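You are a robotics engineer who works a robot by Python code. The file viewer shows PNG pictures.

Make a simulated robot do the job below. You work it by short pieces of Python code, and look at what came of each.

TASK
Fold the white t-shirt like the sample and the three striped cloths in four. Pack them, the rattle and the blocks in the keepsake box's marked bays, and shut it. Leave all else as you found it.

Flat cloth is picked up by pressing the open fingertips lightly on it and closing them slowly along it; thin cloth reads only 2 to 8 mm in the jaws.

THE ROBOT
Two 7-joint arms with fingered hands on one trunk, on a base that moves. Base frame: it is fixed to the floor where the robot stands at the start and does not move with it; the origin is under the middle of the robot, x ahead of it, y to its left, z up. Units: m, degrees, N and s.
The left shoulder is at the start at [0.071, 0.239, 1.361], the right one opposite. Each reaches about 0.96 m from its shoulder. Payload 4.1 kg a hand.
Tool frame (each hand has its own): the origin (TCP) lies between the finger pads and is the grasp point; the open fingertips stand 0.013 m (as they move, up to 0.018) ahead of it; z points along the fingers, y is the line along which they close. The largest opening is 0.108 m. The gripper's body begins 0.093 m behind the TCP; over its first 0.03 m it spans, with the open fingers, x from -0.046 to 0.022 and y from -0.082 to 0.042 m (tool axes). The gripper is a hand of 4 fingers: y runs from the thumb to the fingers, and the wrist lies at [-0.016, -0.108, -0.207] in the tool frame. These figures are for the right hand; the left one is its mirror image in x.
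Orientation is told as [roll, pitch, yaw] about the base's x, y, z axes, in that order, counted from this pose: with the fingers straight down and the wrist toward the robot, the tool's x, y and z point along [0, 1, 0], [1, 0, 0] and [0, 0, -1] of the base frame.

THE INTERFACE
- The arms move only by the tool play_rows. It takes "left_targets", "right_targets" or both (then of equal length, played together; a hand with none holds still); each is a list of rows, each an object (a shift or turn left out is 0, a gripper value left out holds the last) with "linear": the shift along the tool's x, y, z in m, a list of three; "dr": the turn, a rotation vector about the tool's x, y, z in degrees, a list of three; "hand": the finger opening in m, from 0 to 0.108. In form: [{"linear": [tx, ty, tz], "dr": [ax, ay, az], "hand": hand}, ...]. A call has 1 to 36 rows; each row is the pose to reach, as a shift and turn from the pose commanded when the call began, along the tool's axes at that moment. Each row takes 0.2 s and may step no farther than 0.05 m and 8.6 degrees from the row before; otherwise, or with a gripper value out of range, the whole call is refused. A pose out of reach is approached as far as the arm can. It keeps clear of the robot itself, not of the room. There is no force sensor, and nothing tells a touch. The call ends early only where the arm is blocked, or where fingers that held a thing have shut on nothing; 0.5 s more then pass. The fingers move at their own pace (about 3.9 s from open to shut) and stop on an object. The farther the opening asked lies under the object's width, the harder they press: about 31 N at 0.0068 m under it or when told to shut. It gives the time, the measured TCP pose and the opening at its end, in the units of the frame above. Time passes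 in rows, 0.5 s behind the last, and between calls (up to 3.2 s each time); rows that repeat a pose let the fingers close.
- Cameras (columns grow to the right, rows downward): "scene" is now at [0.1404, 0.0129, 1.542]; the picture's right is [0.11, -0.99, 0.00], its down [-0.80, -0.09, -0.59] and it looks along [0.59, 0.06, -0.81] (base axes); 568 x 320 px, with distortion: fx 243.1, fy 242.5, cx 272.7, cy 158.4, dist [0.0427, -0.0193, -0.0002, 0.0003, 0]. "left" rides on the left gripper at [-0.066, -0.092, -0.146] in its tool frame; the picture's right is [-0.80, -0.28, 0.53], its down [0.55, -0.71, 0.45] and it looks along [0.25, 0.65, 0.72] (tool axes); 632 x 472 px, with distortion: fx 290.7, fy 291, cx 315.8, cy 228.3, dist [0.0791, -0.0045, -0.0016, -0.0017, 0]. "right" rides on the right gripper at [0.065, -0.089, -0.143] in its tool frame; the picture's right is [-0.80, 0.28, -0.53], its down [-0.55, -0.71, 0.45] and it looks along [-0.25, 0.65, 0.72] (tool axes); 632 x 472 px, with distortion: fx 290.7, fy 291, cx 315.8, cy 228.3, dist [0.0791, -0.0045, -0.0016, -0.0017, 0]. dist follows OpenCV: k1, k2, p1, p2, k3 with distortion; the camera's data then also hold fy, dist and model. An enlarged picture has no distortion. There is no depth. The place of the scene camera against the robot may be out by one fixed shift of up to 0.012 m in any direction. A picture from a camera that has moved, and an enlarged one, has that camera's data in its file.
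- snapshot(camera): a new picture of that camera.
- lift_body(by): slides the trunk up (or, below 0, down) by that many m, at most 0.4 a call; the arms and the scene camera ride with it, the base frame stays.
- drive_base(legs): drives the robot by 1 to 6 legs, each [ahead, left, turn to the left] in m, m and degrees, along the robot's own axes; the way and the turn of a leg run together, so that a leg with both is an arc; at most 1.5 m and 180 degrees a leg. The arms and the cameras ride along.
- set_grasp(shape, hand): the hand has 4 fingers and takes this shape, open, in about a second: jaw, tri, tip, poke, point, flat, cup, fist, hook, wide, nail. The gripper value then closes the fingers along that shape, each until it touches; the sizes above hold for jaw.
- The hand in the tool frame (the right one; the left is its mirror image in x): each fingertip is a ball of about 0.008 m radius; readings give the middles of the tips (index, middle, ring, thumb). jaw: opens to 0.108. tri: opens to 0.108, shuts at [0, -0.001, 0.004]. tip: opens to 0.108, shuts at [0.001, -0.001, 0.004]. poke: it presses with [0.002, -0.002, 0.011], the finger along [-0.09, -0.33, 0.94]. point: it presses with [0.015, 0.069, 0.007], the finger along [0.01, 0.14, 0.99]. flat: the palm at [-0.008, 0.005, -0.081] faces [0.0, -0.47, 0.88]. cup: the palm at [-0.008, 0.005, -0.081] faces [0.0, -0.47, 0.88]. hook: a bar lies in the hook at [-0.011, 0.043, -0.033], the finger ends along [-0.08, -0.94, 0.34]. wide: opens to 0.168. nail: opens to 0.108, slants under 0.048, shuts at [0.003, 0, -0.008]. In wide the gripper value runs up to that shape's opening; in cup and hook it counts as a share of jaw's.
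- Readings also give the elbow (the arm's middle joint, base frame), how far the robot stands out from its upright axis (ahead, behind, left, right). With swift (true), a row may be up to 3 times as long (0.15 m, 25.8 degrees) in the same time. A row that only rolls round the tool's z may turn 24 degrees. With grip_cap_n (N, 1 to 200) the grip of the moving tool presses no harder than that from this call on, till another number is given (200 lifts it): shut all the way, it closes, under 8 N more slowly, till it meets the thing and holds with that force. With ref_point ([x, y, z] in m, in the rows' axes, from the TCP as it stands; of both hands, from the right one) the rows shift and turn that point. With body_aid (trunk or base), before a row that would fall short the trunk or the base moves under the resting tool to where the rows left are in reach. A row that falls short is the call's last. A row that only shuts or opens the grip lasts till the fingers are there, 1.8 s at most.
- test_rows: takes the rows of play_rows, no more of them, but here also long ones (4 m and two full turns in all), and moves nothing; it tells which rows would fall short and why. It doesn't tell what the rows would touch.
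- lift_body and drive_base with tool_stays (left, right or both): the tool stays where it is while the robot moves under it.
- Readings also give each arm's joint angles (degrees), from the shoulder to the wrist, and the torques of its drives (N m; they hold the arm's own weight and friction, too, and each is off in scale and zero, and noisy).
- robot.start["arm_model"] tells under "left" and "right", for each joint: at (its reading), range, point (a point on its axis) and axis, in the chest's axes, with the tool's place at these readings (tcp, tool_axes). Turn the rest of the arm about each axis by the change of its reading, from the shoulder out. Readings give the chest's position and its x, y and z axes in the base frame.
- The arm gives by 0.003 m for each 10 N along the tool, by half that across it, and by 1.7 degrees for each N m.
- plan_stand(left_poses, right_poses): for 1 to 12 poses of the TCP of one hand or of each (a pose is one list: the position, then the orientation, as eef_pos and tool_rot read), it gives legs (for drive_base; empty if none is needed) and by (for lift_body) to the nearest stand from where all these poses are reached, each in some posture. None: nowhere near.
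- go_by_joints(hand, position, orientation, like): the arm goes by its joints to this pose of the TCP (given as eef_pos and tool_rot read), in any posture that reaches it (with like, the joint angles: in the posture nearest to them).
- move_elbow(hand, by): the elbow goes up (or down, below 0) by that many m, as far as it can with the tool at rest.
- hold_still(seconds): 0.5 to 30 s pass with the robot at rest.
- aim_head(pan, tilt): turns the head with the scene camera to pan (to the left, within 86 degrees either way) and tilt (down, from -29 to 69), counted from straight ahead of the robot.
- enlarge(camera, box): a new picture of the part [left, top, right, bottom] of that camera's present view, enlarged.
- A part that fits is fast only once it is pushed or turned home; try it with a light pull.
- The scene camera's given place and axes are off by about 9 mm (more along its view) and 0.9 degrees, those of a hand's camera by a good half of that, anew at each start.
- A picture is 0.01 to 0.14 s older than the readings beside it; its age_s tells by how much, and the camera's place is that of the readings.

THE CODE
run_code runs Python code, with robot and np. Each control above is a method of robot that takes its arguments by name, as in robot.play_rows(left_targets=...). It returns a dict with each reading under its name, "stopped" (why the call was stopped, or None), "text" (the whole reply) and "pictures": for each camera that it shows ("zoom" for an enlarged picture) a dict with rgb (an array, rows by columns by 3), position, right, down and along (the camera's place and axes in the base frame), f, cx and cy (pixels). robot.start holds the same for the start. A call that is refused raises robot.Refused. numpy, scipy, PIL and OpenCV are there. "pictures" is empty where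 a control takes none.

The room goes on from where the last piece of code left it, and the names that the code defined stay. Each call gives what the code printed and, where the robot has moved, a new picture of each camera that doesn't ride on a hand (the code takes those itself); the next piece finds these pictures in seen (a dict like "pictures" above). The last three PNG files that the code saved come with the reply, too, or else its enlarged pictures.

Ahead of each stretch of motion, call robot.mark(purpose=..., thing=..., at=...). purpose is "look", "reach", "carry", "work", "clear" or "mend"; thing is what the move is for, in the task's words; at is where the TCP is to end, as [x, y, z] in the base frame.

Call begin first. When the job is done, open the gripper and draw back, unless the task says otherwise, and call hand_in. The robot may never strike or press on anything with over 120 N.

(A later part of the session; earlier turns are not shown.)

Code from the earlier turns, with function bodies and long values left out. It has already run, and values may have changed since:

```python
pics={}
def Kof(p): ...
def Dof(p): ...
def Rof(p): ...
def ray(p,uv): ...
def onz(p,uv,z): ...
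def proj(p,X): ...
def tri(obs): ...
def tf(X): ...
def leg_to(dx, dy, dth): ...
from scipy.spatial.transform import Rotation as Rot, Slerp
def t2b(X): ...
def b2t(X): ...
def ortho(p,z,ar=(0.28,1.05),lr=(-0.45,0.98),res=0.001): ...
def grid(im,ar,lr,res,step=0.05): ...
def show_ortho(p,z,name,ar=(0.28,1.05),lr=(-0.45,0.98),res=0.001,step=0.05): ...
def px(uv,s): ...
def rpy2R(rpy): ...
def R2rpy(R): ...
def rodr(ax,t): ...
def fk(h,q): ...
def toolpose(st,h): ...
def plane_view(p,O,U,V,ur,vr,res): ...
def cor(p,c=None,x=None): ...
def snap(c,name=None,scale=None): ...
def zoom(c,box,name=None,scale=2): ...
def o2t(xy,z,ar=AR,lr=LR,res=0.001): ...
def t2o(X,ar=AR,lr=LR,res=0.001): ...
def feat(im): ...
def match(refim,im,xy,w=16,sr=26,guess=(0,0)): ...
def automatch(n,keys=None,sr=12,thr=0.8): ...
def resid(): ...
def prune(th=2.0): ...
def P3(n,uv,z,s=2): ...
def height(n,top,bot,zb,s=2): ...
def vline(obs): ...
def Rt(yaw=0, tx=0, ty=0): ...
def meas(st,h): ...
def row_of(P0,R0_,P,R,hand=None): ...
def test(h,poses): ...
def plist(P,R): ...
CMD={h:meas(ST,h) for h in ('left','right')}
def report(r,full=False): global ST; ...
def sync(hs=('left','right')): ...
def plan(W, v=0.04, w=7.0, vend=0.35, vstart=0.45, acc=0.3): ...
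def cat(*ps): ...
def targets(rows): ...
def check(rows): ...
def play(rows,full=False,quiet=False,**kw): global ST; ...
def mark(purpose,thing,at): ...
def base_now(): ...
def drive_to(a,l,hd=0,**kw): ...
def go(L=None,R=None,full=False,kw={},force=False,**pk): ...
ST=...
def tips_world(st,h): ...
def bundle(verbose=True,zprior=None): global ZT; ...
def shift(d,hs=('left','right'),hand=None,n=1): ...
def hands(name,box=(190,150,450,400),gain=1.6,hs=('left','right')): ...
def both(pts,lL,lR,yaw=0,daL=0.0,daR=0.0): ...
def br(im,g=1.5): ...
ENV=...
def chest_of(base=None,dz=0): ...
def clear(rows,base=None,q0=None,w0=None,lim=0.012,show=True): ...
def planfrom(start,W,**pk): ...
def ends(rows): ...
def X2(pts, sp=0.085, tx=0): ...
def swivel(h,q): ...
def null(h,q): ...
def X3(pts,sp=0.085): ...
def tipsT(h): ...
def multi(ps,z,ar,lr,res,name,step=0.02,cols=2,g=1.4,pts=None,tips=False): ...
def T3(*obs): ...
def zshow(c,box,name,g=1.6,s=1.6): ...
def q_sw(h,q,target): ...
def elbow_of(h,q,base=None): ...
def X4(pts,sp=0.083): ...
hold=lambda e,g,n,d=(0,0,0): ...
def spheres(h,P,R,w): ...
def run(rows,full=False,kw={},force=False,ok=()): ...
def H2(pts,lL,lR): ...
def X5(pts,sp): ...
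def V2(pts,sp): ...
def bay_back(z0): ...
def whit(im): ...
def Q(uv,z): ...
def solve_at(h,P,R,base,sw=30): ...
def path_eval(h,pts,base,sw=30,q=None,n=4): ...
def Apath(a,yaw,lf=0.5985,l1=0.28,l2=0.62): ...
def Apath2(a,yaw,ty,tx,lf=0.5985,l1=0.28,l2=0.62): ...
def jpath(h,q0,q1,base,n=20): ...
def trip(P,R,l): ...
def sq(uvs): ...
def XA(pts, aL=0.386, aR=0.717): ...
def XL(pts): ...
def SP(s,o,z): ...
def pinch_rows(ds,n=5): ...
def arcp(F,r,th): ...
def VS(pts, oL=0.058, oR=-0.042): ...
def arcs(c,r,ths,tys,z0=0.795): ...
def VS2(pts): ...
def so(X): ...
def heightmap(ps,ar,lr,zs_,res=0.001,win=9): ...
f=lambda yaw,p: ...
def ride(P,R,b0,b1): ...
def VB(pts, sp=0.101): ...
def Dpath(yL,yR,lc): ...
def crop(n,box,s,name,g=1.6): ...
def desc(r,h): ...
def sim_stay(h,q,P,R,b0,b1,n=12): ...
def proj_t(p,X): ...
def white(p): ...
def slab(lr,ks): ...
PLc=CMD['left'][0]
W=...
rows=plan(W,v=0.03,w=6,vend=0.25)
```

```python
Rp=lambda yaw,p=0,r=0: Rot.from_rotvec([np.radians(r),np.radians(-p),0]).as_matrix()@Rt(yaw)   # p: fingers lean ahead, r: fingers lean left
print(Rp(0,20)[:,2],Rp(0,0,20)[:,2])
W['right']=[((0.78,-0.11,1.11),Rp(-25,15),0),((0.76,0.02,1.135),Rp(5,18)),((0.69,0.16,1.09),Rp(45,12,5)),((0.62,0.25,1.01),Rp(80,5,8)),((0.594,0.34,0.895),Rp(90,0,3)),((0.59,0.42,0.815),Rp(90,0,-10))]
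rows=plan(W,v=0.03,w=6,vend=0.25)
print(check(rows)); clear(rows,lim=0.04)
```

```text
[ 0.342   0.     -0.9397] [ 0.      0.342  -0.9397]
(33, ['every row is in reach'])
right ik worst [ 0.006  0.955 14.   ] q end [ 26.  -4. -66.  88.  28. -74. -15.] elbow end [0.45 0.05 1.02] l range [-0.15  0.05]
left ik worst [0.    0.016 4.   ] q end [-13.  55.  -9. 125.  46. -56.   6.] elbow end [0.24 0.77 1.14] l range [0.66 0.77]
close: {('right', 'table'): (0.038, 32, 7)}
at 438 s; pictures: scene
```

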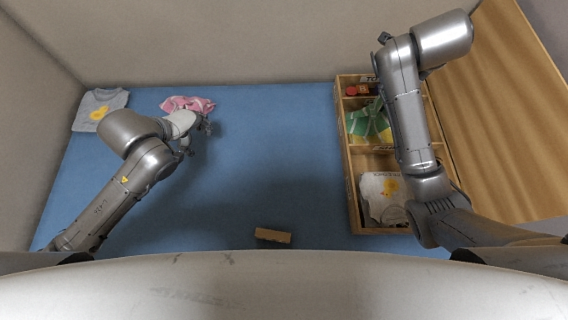

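```python
mark('mend','green striped cloth',(0.59,0.42,0.815))
run(rows,full=True)
zs=zshow('scene',(150,60,440,240),'s_e',1.6,1.8)
hands('h_c',box=(0,0,632,472))
```

```text
close {}
L [0.6603 0.6192 0.9296] err mm [ 0.3 -0.8 -0.4] deg [ 0.  -0.1  0.2] w 0.0345 elbow [0.24 0.77 1.14]
   q [-12.4, 55.4, -10.0, 126.2, 45.4, -55.9, 6.8] tau [5.86, 12.96, 6.87, 5.99, -1.01, 0.66, 0.1] 
   tips [[-0.0078, 0.025, 0.0042], [0.0097, 0.0256, 0.0049], [0.0275, 0.024, 0.0009], [0.002, -0.0255, 0.0034]]
R [0.5902 0.4194 0.8145] err mm [ 0.2 -0.6 -0.5] deg [-0.3  0.1 -0.1] w 0.0 elbow [0.47 0.03 1.03]
   q [29.2, -0.8, -69.7, 89.5, 31.3, -70.6, -10.2] tau [13.38, -7.85, 4.25, 7.63, -0.84, 0.66, -0.02] 
   tips [[0.0113, 0.0074, 0.0059], [-0.0128, -0.0012, 0.0023], [-0.0278, -0.0024, -0.0012], [0.002, -0.0037, 0.002]]
base [0.207 0.223] -0.1 chest z 1.3591 out [0.52, 0.29, 0.64, 0.3] t 446.3
at 446 s; pictures: scene, s_e.png, h_c.png
```

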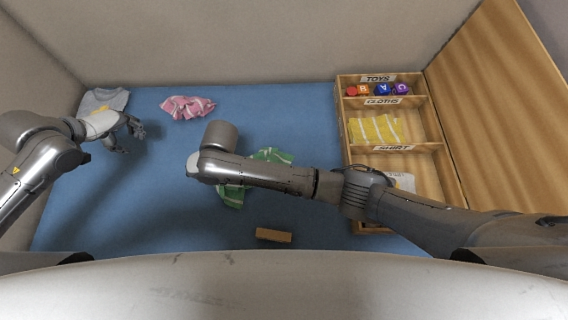

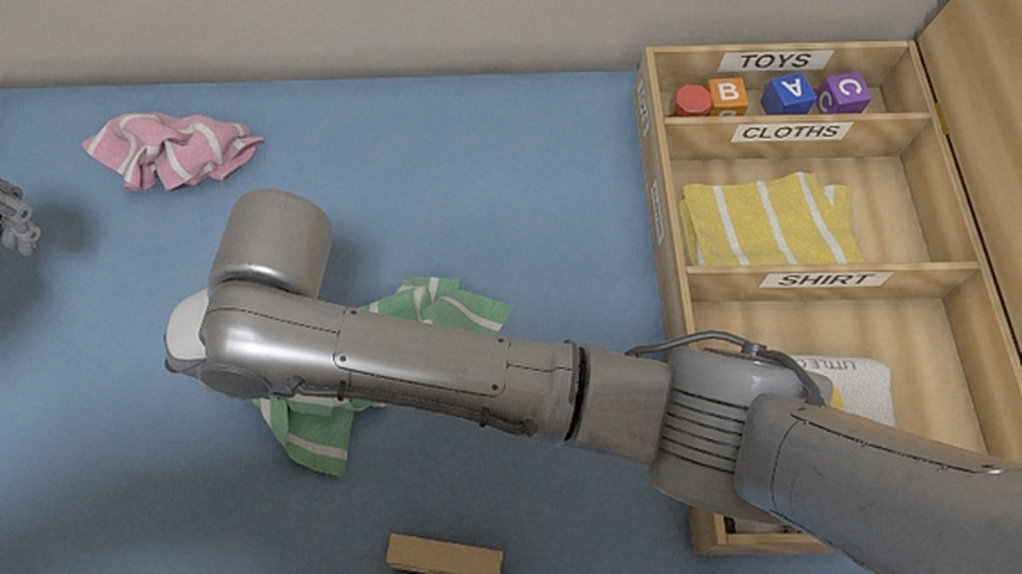

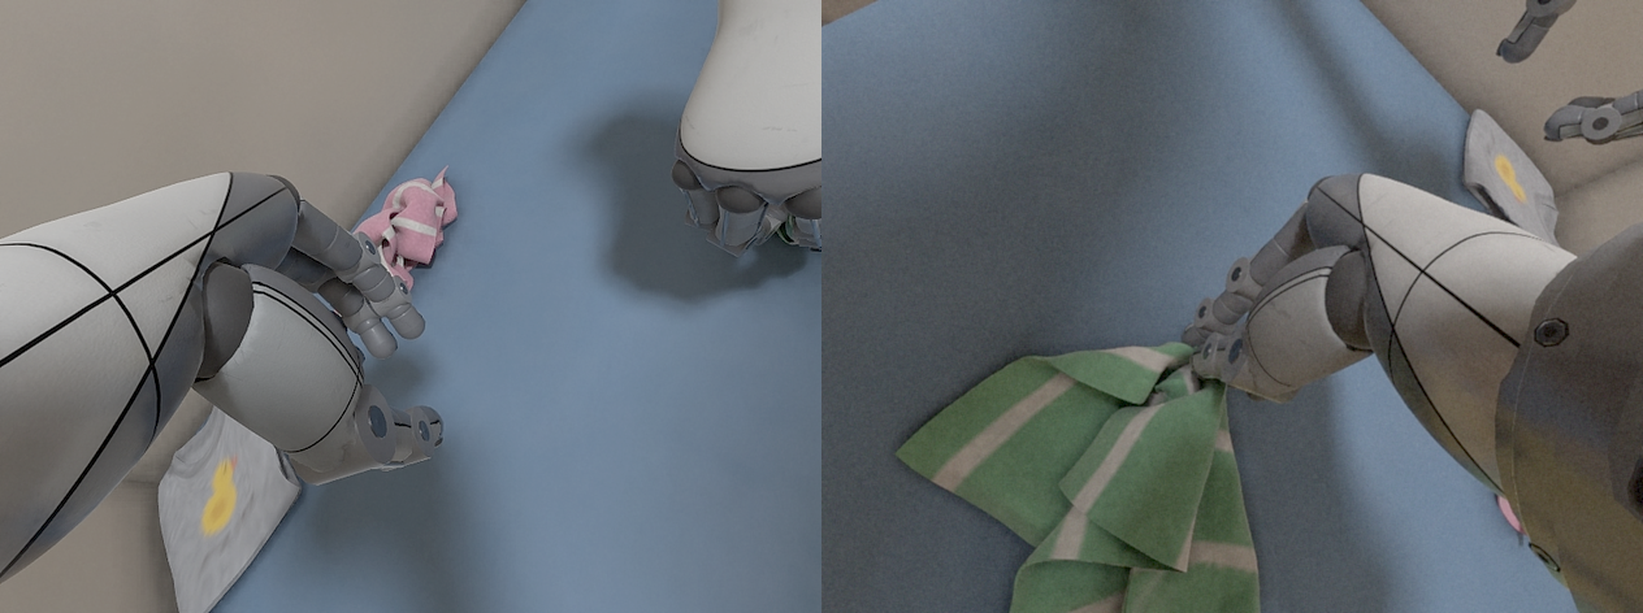

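```python
zs2=zshow('scene',(200,130,310,220),'s_f',1.6,1.6)
multi([pics['h_cr'],zs2],0.785,(0.44,0.76),(0.08,0.48),0.0005,'g_o',step=0.02,tips=True)
zy=zshow('scene',(335,95,425,155),'y_s',1.5,1.4)
```

```text
at 446 s; pictures: s_f.png, g_o.png, y_s.png
```

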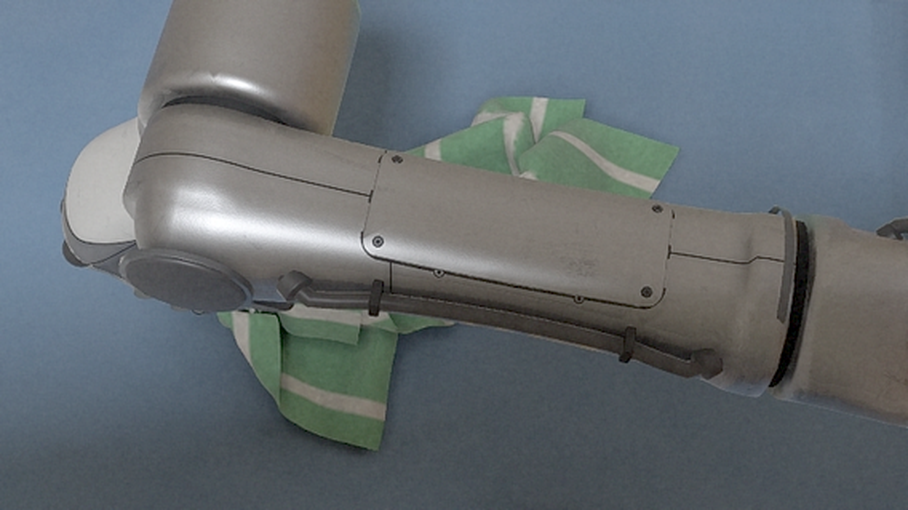

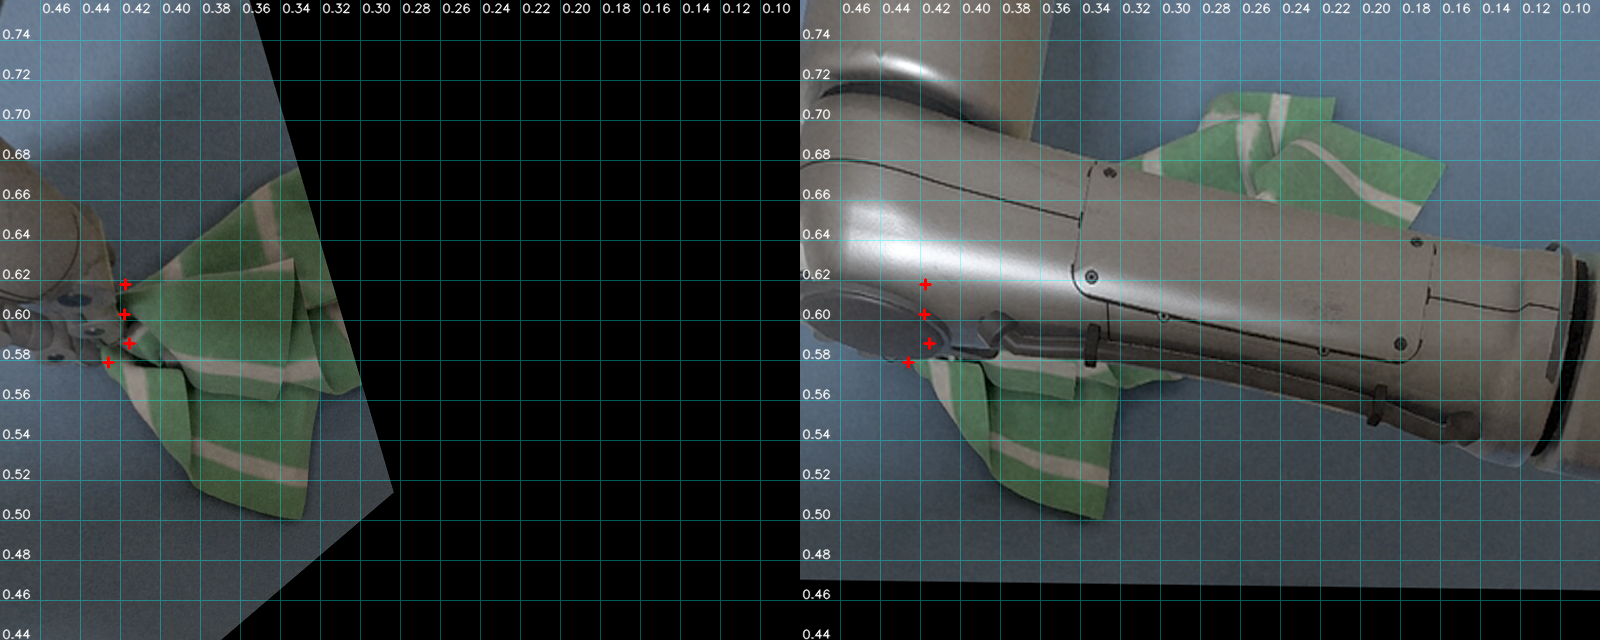

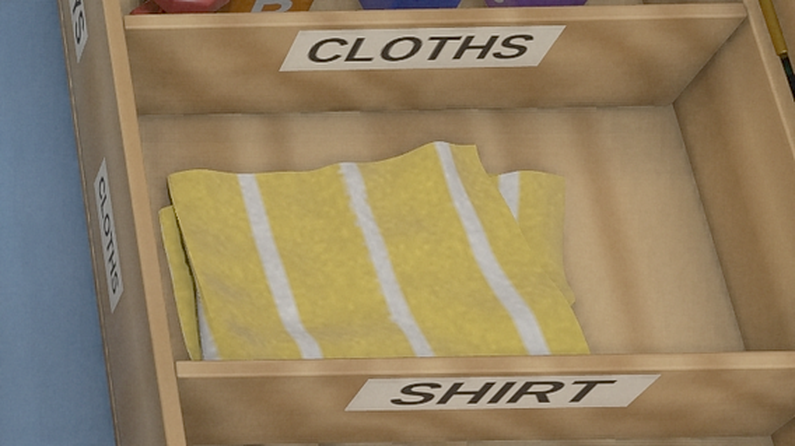

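```python
print(ST['trunk travel left (down, up)'])
def F2(pts,sp):  # facing hands: a,l,z,lean(+ fingers to the left),pitch ahead,yawL,yawR
    return {'left':[((a-sp/2,l,z),Rp(yL,p,r)) for a,l,z,r,p,yL,yR in pts],'right':[((a+sp/2,l,z),Rp(yR,p,r)) for a,l,z,r,p,yL,yR in pts]}
for ac in (0.62,0.66,0.70):
  for cz in (1.36,1.46,1.54):
    for base in ((0.207,0.223),(0.12,0.223)):
      pts=[(0.60,0.2,0.80,0,0,-90,90),(ac,0.2,0.95,0,0,-90,90),(ac,0.13,1.13,0,10,-90,90),(ac,0.32,0.95,0,0,-90,90),(ac,0.16,0.80,-25,0,-90,90)]
      W=F2(pts,0.205); out=[]
      for h in W:
        e=path_eval(h,W[h],(base[0],base[1],0,cz),45); out.append((h[0],float(e['err']),e['marg'],float(e['dmin']),float(e['dmax']),e['el']))
      print(ac,cz,base[0],out)
```

```text
[-0.866, 0.074]
0.62 1.36 0.207 [('l', 73.6, 2, 0.34, 0.51, [0.47, 0.68]), ('r', 0.0, 13, 0.41, 0.58, [-0.22, -0.06])]
0.62 1.36 0.12 [('l', 0.1, 4, 0.36, 0.55, [0.51, 0.71]), ('r', 0.2, 30, 0.5, 0.65, [-0.19, -0.03])]
0.62 1.46 0.207 [('l', 1.5, 2, 0.33, 0.59, [0.53, 0.73]), ('r', 0.2, 17, 0.44, 0.64, [-0.22, -0.05])]
0.62 1.46 0.12 [('l', 0.1, 12, 0.39, 0.63, [0.53, 0.7]), ('r', 0.2, 30, 0.52, 0.71, [-0.2, -0.0])]
0.62 1.54 0.207 [('l', 0.2, 11, 0.37, 0.66, [0.52, 0.71]), ('r', 0.2, 24, 0.47, 0.7, [-0.23, -0.01])]
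0.62 1.54 0.12 [('l', 0.1, 20, 0.43, 0.7, [0.49, 0.68]), ('r', 37.4, 11, 0.54, 0.73, [-0.23, 0.09])]
0.66 1.36 0.207 [('l', 39.8, 2, 0.34, 0.52, [0.51, 0.73]), ('r', 0.0, 20, 0.45, 0.61, [-0.21, -0.05])]
0.66 1.36 0.12 [('l', 0.1, 10, 0.39, 0.58, [0.52, 0.7]), ('r', 0.2, 31, 0.54, 0.68, [-0.18, -0.01])]
0.66 1.46 0.207 [('l', 0.2, 6, 0.36, 0.61, [0.54, 0.73]), ('r', 0.2, 25, 0.47, 0.67, [-0.21, -0.03])]
0.66 1.46 0.12 [('l', 0.1, 17, 0.42, 0.65, [0.54, 0.69]), ('r', 10.0, 22, 0.55, 0.73, [-0.18, 0.06])]
0.66 1.54 0.207 [('l', 0.2, 14, 0.39, 0.68, [0.53, 0.71]), ('r', 0.2, 21, 0.5, 0.73, [-0.22, 0.06])]
0.66 1.54 0.12 [('l', 0.2, 24, 0.45, 0.72, [0.45, 0.67]), ('r', 1490.7, 2, 0.72, 0.73, [0.03, 0.31])]
0.7 1.36 0.207 [('l', 0.1, 2, 0.35, 0.55, [0.53, 0.73]), ('r', 0.1, 28, 0.49, 0.64, [-0.2, -0.04])]
0.7 1.36 0.12 [('l', 0.1, 16, 0.43, 0.6, [0.53, 0.69]), ('r', 0.2, 30, 0.58, 0.72, [-0.16, 0.02])]
0.7 1.46 0.207 [('l', 0.1, 10, 0.38, 0.63, [0.55, 0.72]), ('r', 0.2, 31, 0.51, 0.7, [-0.2, -0.01])]
0.7 1.46 0.12 [('l', 0.1, 23, 0.45, 0.68, [0.52, 0.68]), ('r', 42.4, 17, 0.59, 0.73, [-0.17, 0.1])]
0.7 1.54 0.207 [('l', 0.2, 18, 0.42, 0.69, [0.5, 0.7]), ('r', 31.9, 12, 0.54, 0.73, [-0.2, 0.09])]
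0.7 1.54 0.12 [('l', 12.2, 19, 0.48, 0.73, [0.41, 0.65]), ('r', 100.4, 11, 0.61, 0.73, [-0.17, 0.1])]
at 446 s; pictures: none, as the robot has not moved
```

```python
e=dict(CMD)
r0=cat({'right':hold({'right':e['right']},0.03,4,(0,0.004,0.004))['right'],'left':hold({'left':e['left']},0.03,4)['left']})
W={'right':[((0.62,0.42,0.86),Rp(90,0,-5),0.03),((0.74,0.34,0.90),Rt(90)),((0.81,0.26,0.90),Rt(90)),((0.81,0.24,0.89),Rt(90))],
   'left':[((0.655,0.61,0.93),Rt(-25),0.03),((0.63,0.53,0.93),Rt(-25)),((0.63,0.35,0.91),Rt(-28)),((0.655,0.20,0.86),Rt(-30))]}
rows=cat(r0,planfrom(ends(r0),W))
print(check(rows)); clear(rows,lim=0.03)
```

```text
(20, ['every row is in reach'])
right ik worst [ 0.     0.006 14.   ] q end [ 41.  19. -46.  85.  65. -69. -39.] elbow end [ 0.56 -0.09  1.1 ] l range [-0.09  0.04]
left ik worst [0.    0.015 5.   ] q end [  5.   9. -52. 112.  -6. -74.  26.] elbow end [0.34 0.5  0.98] l range [0.5  0.77]
close: {}
at 446 s; pictures: scene
```

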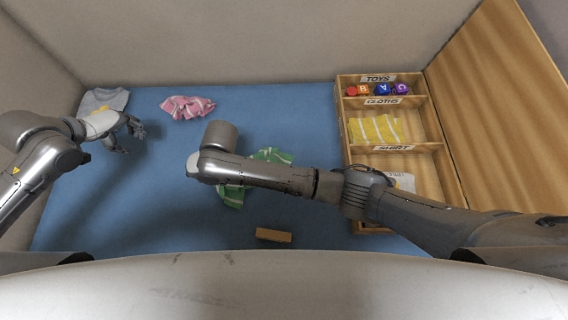

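```python
W={'right':[((0.62,0.42,0.86),Rp(90,0,-5),0.03),((0.74,0.34,0.90),Rt(90)),((0.81,0.25,0.90),Rt(90))],
   'left':[((0.655,0.61,0.93),Rt(-25),0.03),((0.635,0.55,0.93),Rt(-28)),((0.62,0.46,0.92),Rt(-32))]}
rows=cat(r0,planfrom(ends(r0),W))
mark('mend','green striped cloth',(0.664,0.191,0.79))
run(rows)
zs2=zshow('scene',(200,130,310,220),'s_f',1.6,1.6)
hands('h_c',box=(0,0,632,472))
multi([zs2,pics['h_cr']],0.783,(0.46,0.76),(0.10,0.46),0.0005,'g_o',step=0.02)
```

```text
close {}
L [0.6203 0.4595 0.9204] err mm [ 0.3 -0.5  0.4] deg [0.1 0.2 0. ] w 0.0295 elbow [0.25 0.7  1.06]
R [0.8107 0.2491 0.8992] err mm [ 0.7 -0.9 -0.8] deg [ 0.   0.1 -0. ] w 0.0309 elbow [ 0.57 -0.09  1.11]
base [0.207 0.223] -0.1 chest z 1.3589 out [0.67, 0.29, 0.56, 0.39] t 449.6
at 450 s; pictures: scene, s_f.png, h_c.png, g_o.png
```

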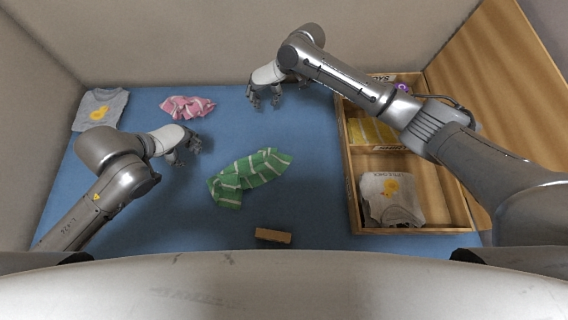

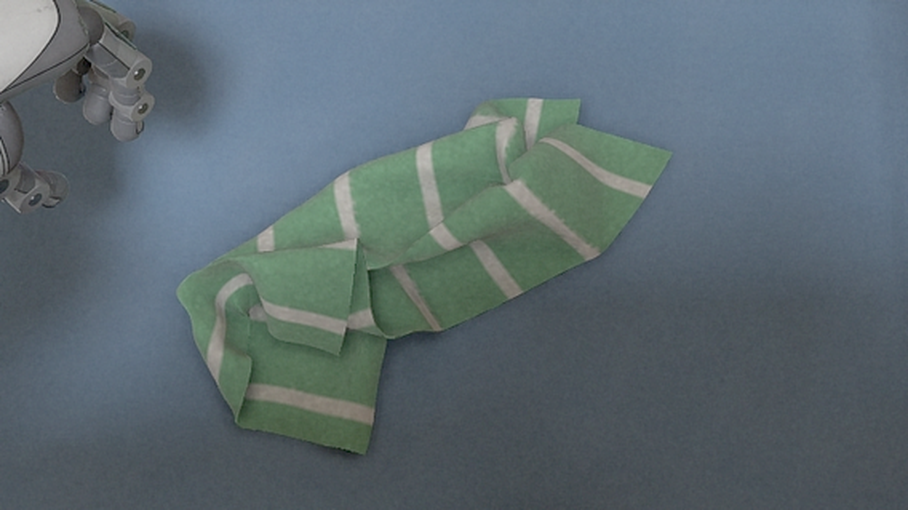

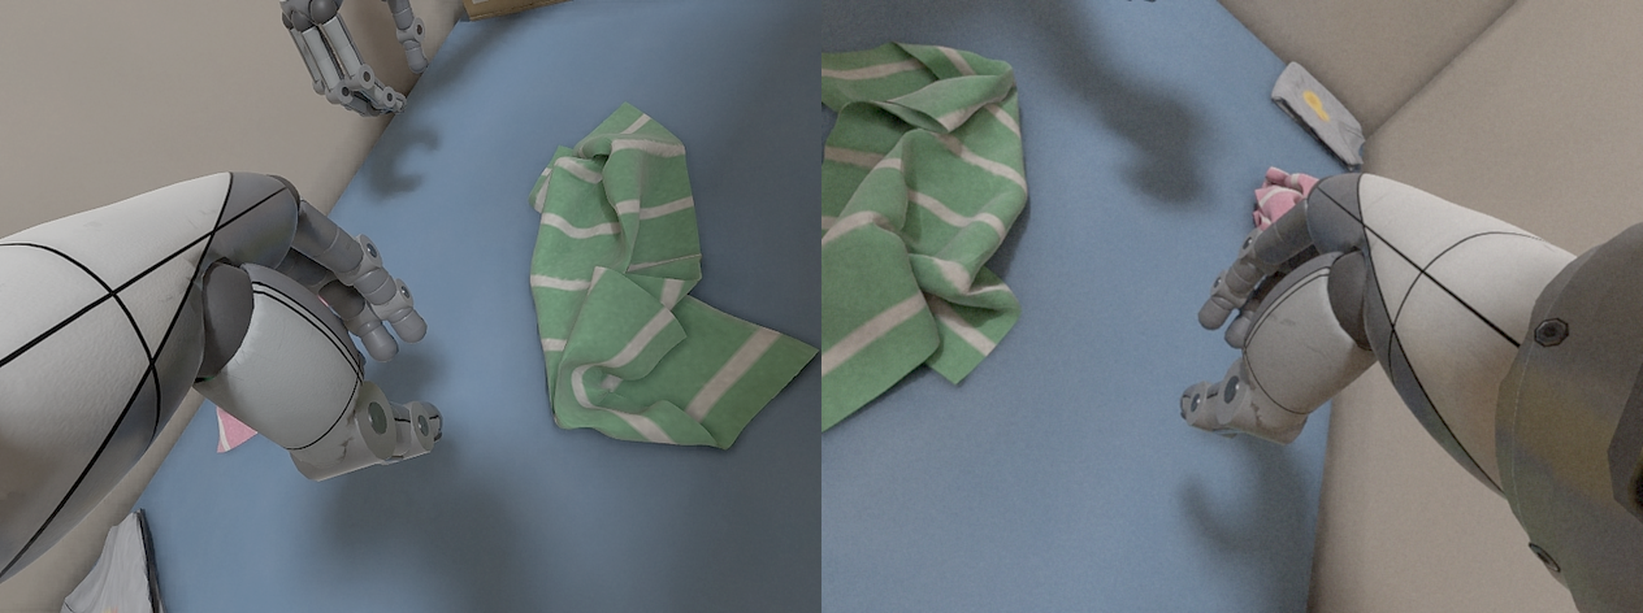

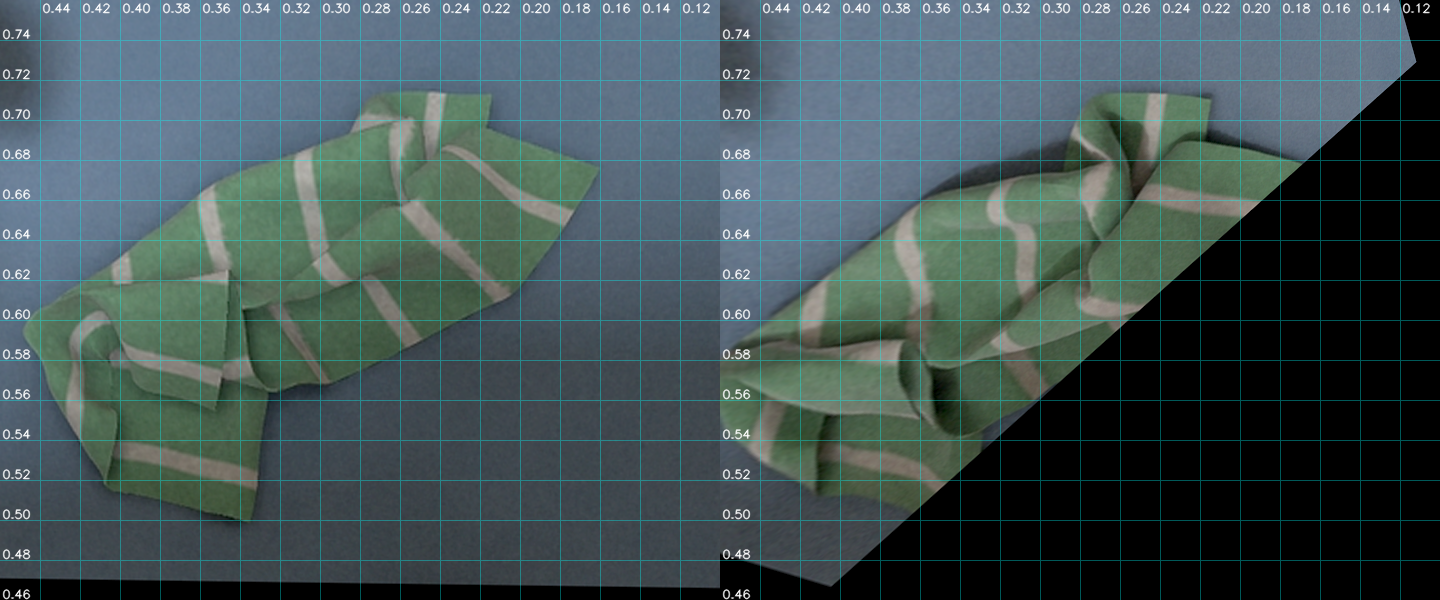

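```python
P0=np.array([0.656,0.196,0.7905])
rows=plan({'left':[((0.635,0.30,0.895),Rt(-28),0.03),(P0+[-0.002,0.004,0.04],Rt(-25)),(P0,Rt(-25))]},vend=0.2)
rows['right']=[(CMD['right'][0],CMD['right'][1],None)]*len(rows['left'])
mark('mend','green striped cloth',P0)
run(rows)
play(shift((0,0,0),hs=('left',),hand=0,n=1),full=True)
W={'left':[(P0+[-0.02,-0.003,0.025],Rt(-35),0),((0.53,0.185,0.83),Rt(-88))],
   'right':[((0.80,0.248,0.895),Rt(90),0.026),((0.745,0.24,0.87),Rt(90))]}
rows=plan(W,v=0.03); run(rows,full=True)
hands('h_c',box=(0,100,632,472))
zs2=zshow('scene',(200,130,310,220),'s_f',1.6,1.6)
multi([zs2,pics['h_cr']],0.783,(0.46,0.76),(0.10,0.46),0.0005,'g_o',step=0.02,tips=True)
```

```text
close {}
L [0.6566 0.1938 0.7934] err mm [ 0.6 -2.2  2.9] deg [-0.3 -0.1  0.1] w 0.0297 elbow [0.35 0.52 0.99]
R [0.81   0.248  0.8995] err mm [ 0.  -2.  -0.5] deg [0.1 0.1 0. ] w 0.0309 elbow [ 0.57 -0.09  1.11]
base [0.207 0.223] -0.1 chest z 1.3593 out [0.67, 0.29, 0.36, 0.39] t 452.1
L [0.6559 0.1931 0.7943] err mm [-0.1 -2.9  3.8] deg [-0.1 -0.2  0.2] w 0.0 elbow [0.35 0.52 0.99]
   q [8.0, 12.7, -59.1, 100.9, -10.6, -64.3, 41.8] tau [6.47, -1.62, 1.87, 5.07, -0.69, -0.2, -0.07] 
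   tips [[-0.0091, 0.002, 0.0047], [0.0078, 0.0003, 0.0033], [0.0282, 0.0002, 0.0], [-0.0009, -0.0091, 0.0043]]
R [0.81   0.2482 0.8994] err mm [ 0.  -1.8 -0.6] deg [0.1 0.1 0. ] w 0.0309 elbow [ 0.57 -0.09  1.11]
   q [43.3, 20.3, -49.4, 86.3, 67.0, -66.7, -36.3] tau [22.63, 2.2, 7.13, 6.0, -0.47, 0.67, 0.0] 
   tips [[0.0079, 0.0232, 0.0042], [-0.0098, 0.0236, 0.0039], [-0.0271, 0.0229, -0.0003], [-0.0008, -0.0239, 0.0028]]
base [0.207 0.223] -0.1 chest z 1.3591 out [0.67, 0.29, 0.36, 0.39] t 454.4
close {}
L [0.5299 0.1842 0.83  ] err mm [-0.1 -0.8  0. ] deg [0.2 0.2 0. ] w 0.0 elbow [0.46 0.62 1.06]
   q [25.8, 31.8, -80.7, 120.7, 27.8, -54.3, 2.1] tau [10.78, 1.57, 4.45, 7.92, -0.93, 0.82, 0.06] 
   tips [[-0.0098, 0.0066, 0.0051], [0.011, -0.0045, 0.0005], [0.0282, 0.004, 0.0011], [-0.0033, 0.0008, 0.0005]]
R [0.7453 0.2387 0.8694] err mm [ 0.3 -1.3 -0.6] deg [0.1 0.1 0. ] w 0.0257 elbow [ 0.53 -0.12  1.08]
   q [34.9, 23.2, -52.2, 97.2, 60.3, -65.2, -31.4] tau [19.52, 1.59, 6.77, 6.18, -0.43, 0.64, -0.02] 
   tips [[0.0082, 0.0207, 0.0036], [-0.0102, 0.0207, 0.0043], [-0.0267, 0.0217, 0.0008], [-0.0009, -0.021, 0.003]]
base [0.207 0.223] -0.1 chest z 1.3597 out [0.6, 0.29, 0.46, 0.42] t 457.2
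at 457 s; pictures: scene, h_c.png, s_f.png, g_o.png
```

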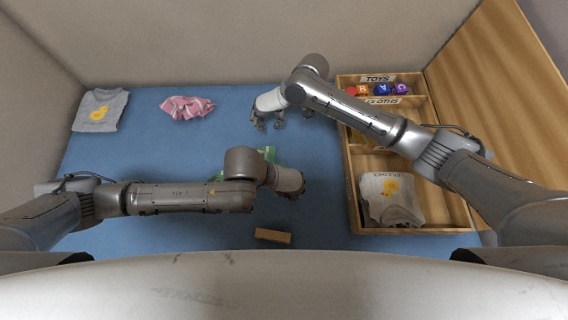

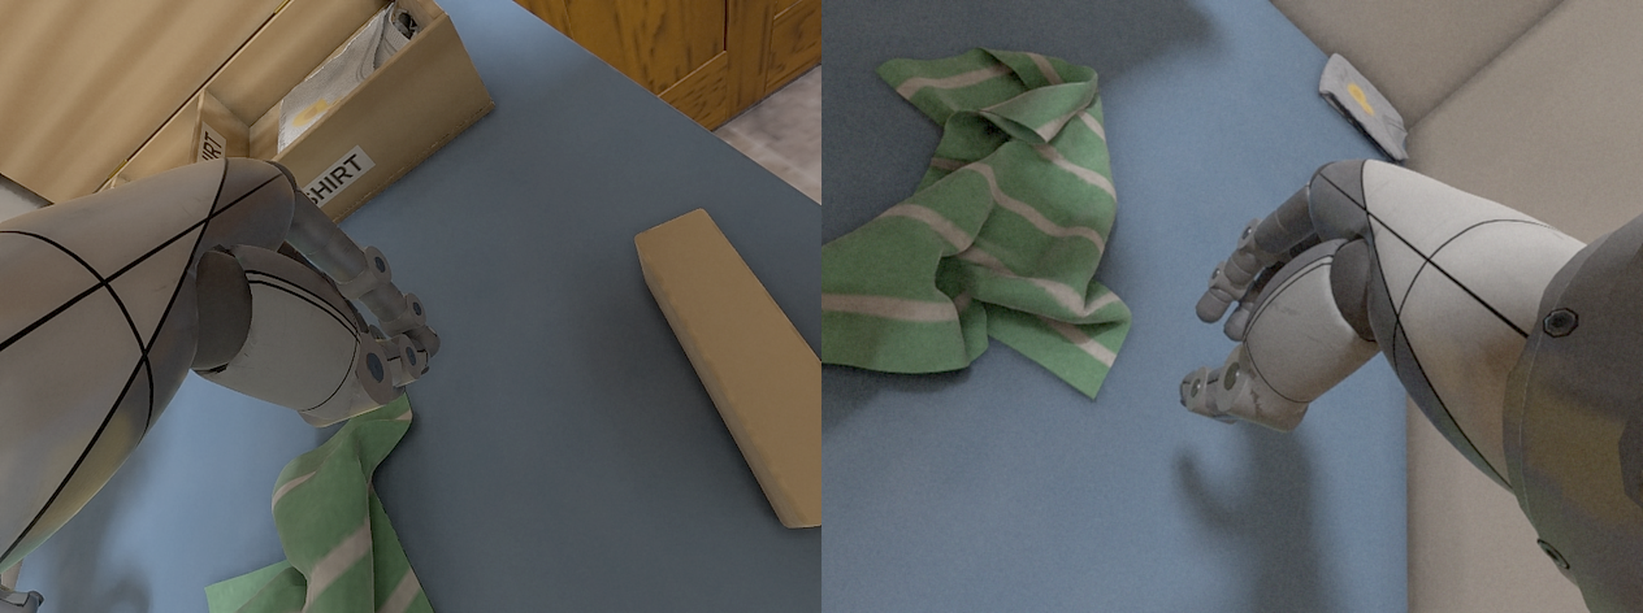

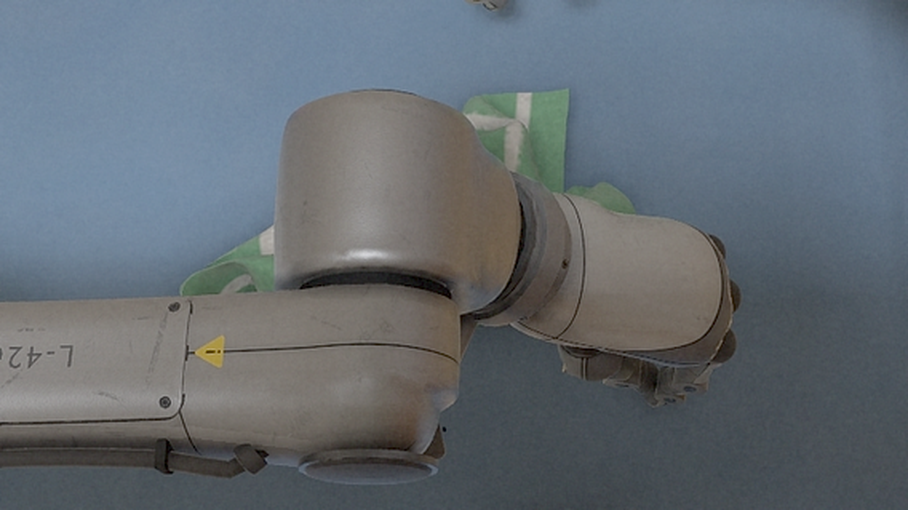

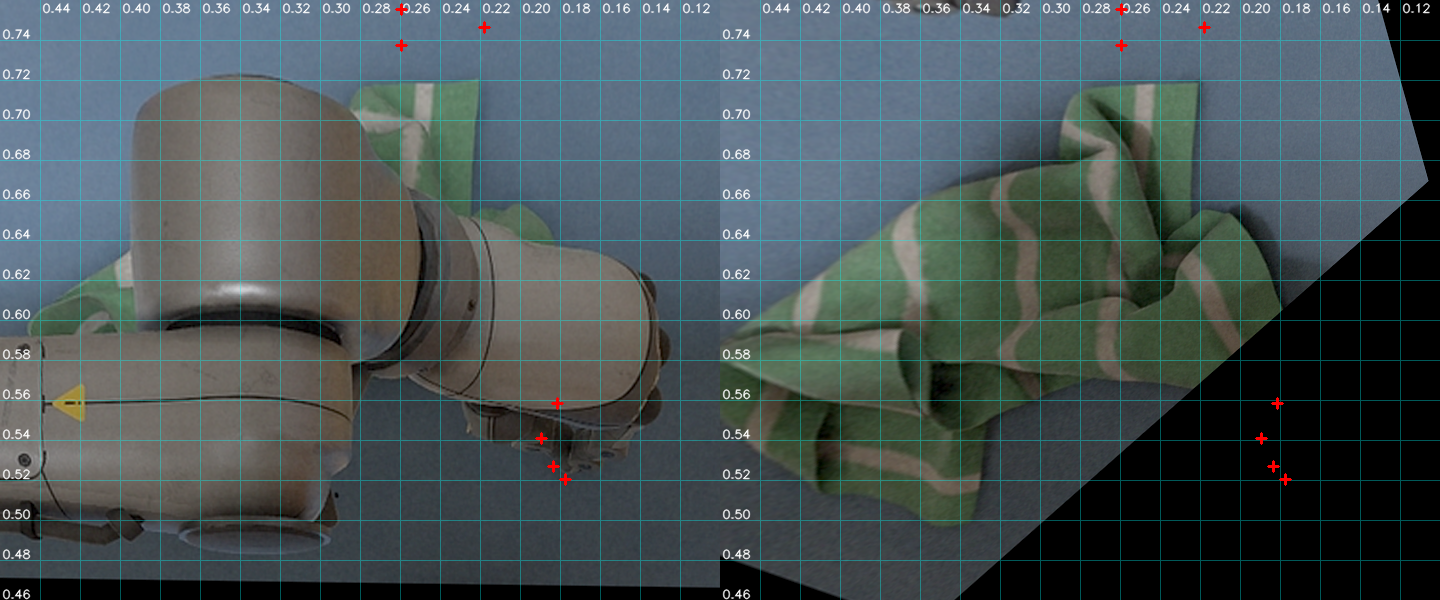

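```python
zl=zshow('left',(190,230,410,450),'l_a',1.8,1.6)
zr=zshow('right',(0,200,200,400),'r_a',1.8,1.4)
multi([zl,zr],0.79,(0.48,0.68),(0.13,0.33),0.0003,'g_o',step=0.02,tips=True)
```

```text
at 457 s; pictures: l_a.png, r_a.png, g_o.png
```

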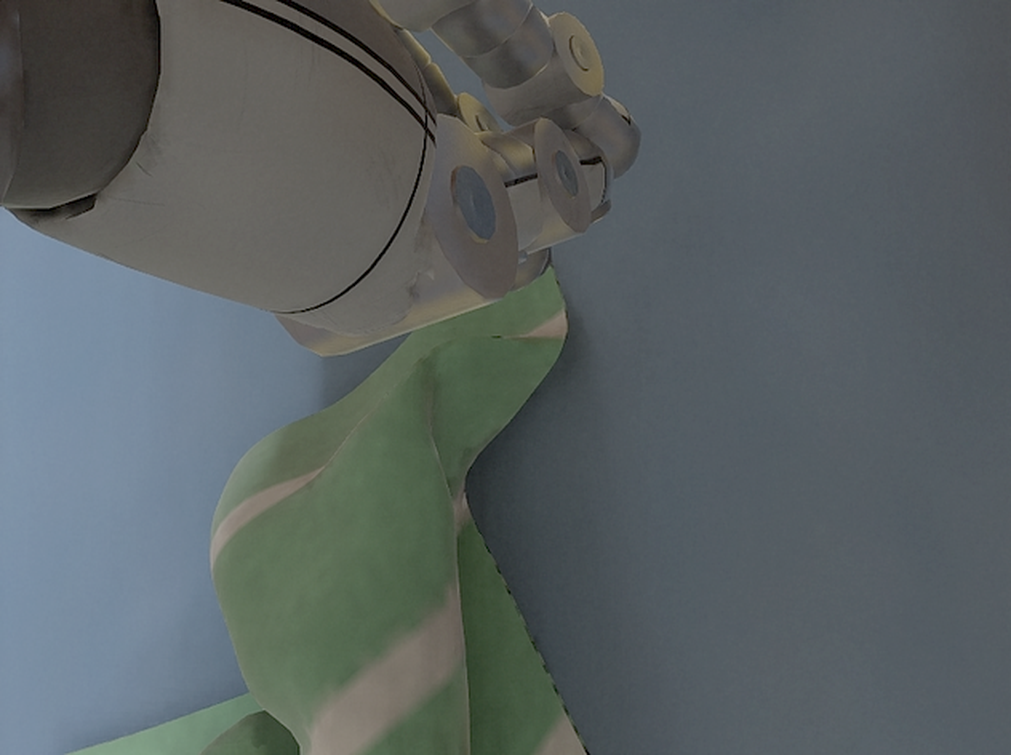

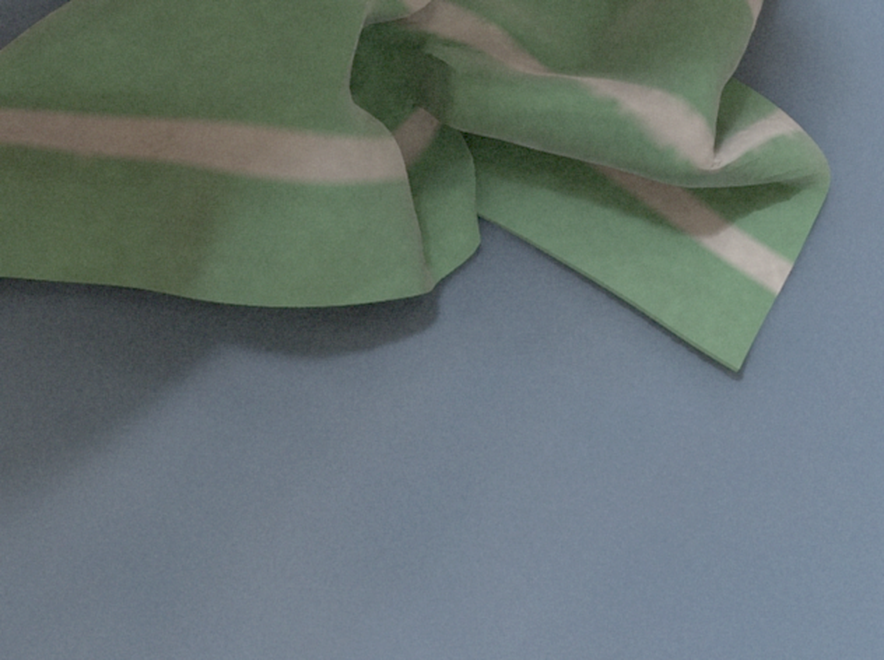

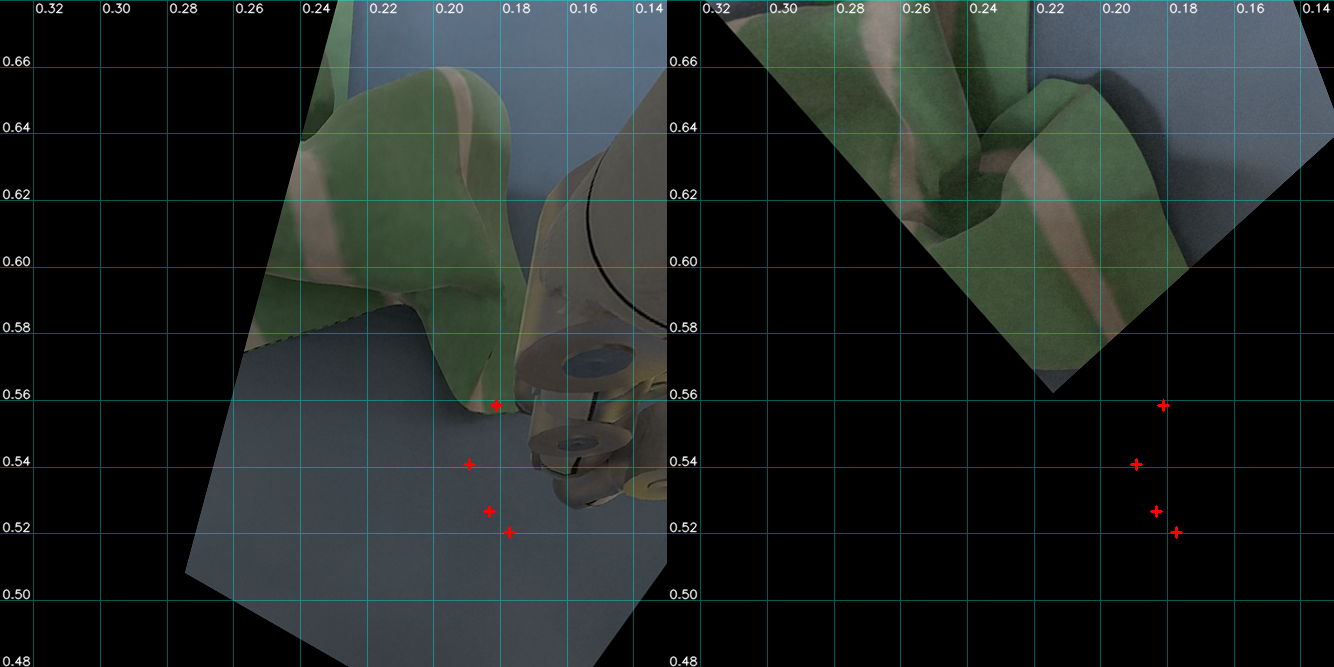

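```python
mark('mend','green striped cloth',(0.51,0.165,0.855))
rows=hold({'left':CMD['left']},0.04,7,(-0.02,-0.03,0.03))
run(rows,full=True)
zl=zshow('left',(170,230,430,472),'l_a',1.8,1.6)
zs2=zshow('scene',(240,140,330,220),'s_f',1.6,1.6)
multi([zl,zs2],0.783,(0.48,0.68),(0.10,0.30),0.0003,'g_o',step=0.02,tips=True)
```

```text
close {}
L [0.5108 0.1547 0.8592] err mm [ 0.8 -0.3 -0.8] deg [0.2 0.2 0. ] w 0.0409 elbow [0.46 0.6  1.05]
   q [26.0, 27.8, -81.2, 124.1, 25.1, -60.8, 6.2] tau [9.57, -0.05, 4.09, 7.49, -1.06, 0.76, 0.03] 
   tips [[-0.0093, 0.0284, 0.0048], [0.0107, 0.0281, 0.0044], [0.0279, 0.0278, -0.0006], [0.0022, -0.0295, 0.0031]]
R [0.7454 0.2387 0.8694] err mm [ 0.4 -1.3 -0.6] deg [0.1 0.1 0. ] w 0.0257 elbow [ 0.53 -0.12  1.08]
   q [35.0, 23.2, -52.2, 97.2, 60.3, -65.3, -31.5] tau [18.86, 2.29, 6.7, 6.51, -0.52, 0.69, -0.01] 
   tips [[0.0082, 0.0207, 0.0036], [-0.0102, 0.0207, 0.0043], [-0.0267, 0.0217, 0.0008], [-0.0009, -0.021, 0.003]]
base [0.207 0.223] -0.1 chest z 1.3596 out [0.6, 0.29, 0.44, 0.42] t 459.6
at 460 s; pictures: scene, l_a.png, s_f.png, g_o.png
```

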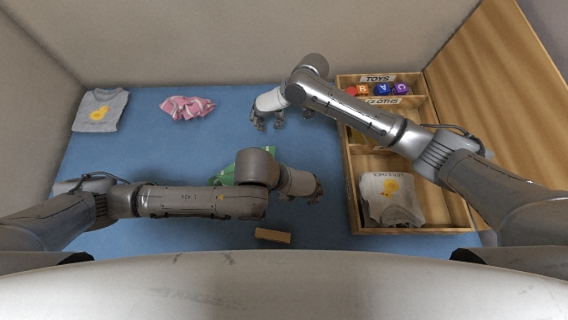

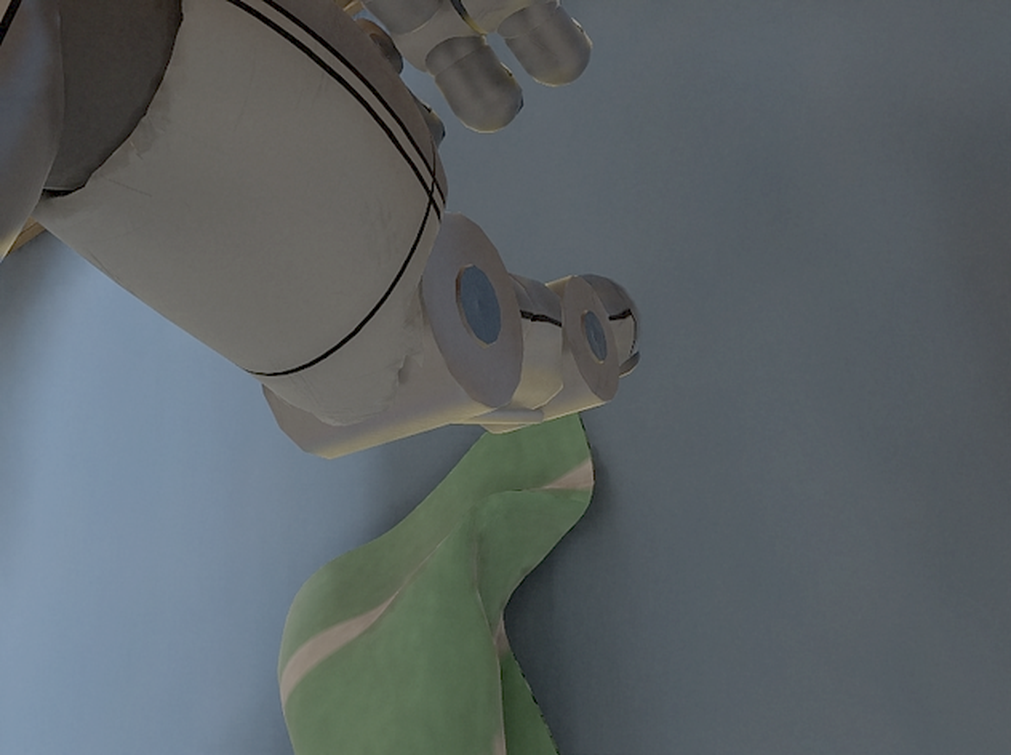

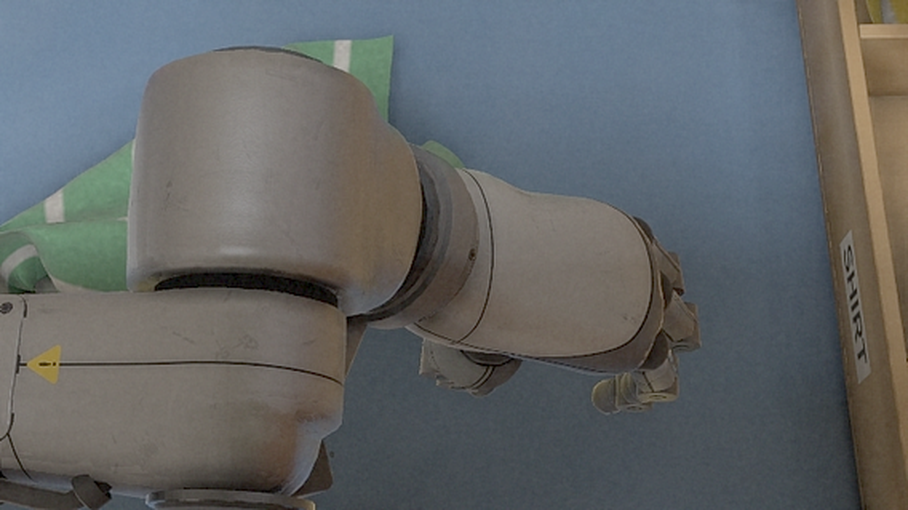

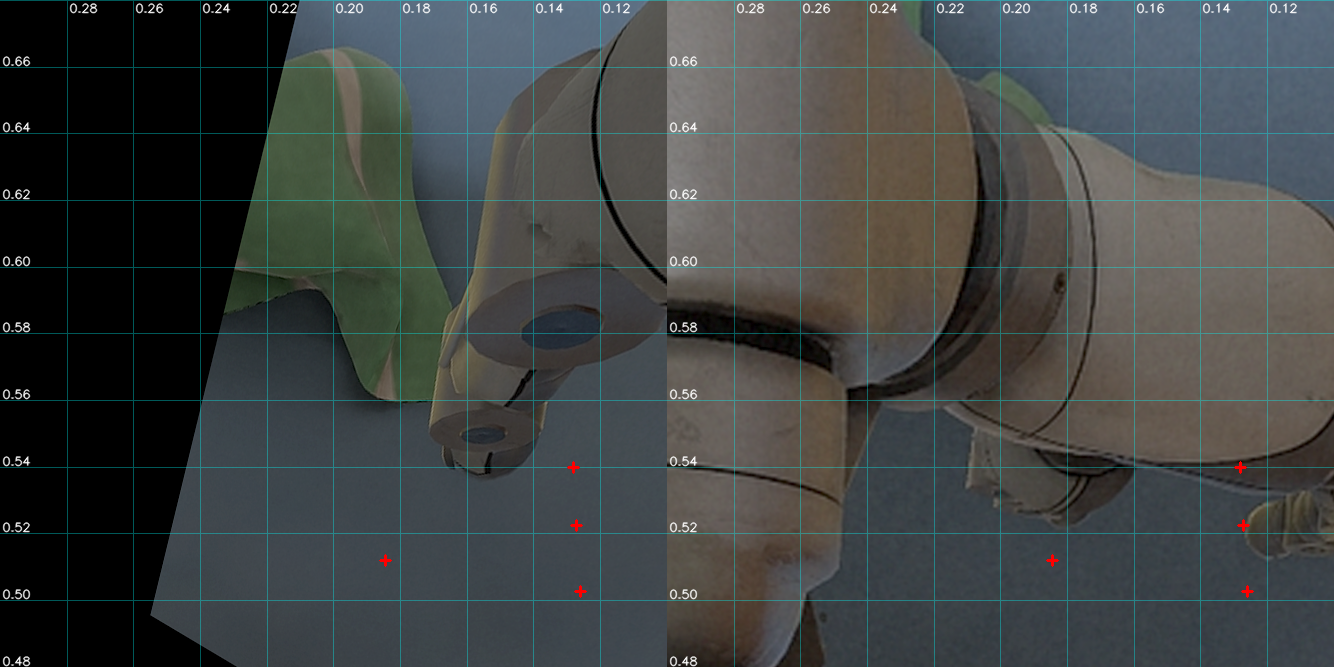

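```python
PL0=np.array([0.588,0.187,0.7905]); PR0=np.array([0.703,0.2395,0.7915])
W={'left':[((0.57,0.182,0.845),Rt(-90),0.036),(PL0+[0,0,0.025],Rt(-90)),(PL0,Rt(-90))],
   'right':[((0.712,0.24,0.845),Rt(90),0.012),(PR0+[0,0,0.025],Rt(90)),(PR0,Rt(90))]}
r1=plan(W,v=0.02,vend=0.25)
e=ends(r1)
r2={'left':hold({'left':e['left']},0,7)['left'],'right':planfrom({'right':e['right']},{'right':[(PR0+[0.008,-0.05,0],None,0.012)]},v=0.01)['right']}
n=len(r2['right']); r2['left']=[r2['left'][0]]*n; print(n)
rows=cat(r1,r2); print(check(rows)); clear(rows,lim=0.03)
```

```text
7
(16, ['every row is in reach'])
left ik worst [0.    0.013 7.   ] q end [ 31.  31. -80. 109.  40. -45.  -7.] elbow end [0.49 0.61 1.07] l range [0.6  0.62]
right ik worst [0.    0.016 7.   ] q end [ 28.  26. -54.  95.  60. -58. -39.] elbow end [ 0.48 -0.15  1.06] l range [-0.15 -0.12]
close: {('left', 'table'): (0.015, 15, 13), ('right', 'table'): (0.015, 12, 13), ('L', 'R'): (0.013, 8, (16, 20))}
at 460 s; pictures: scene
```

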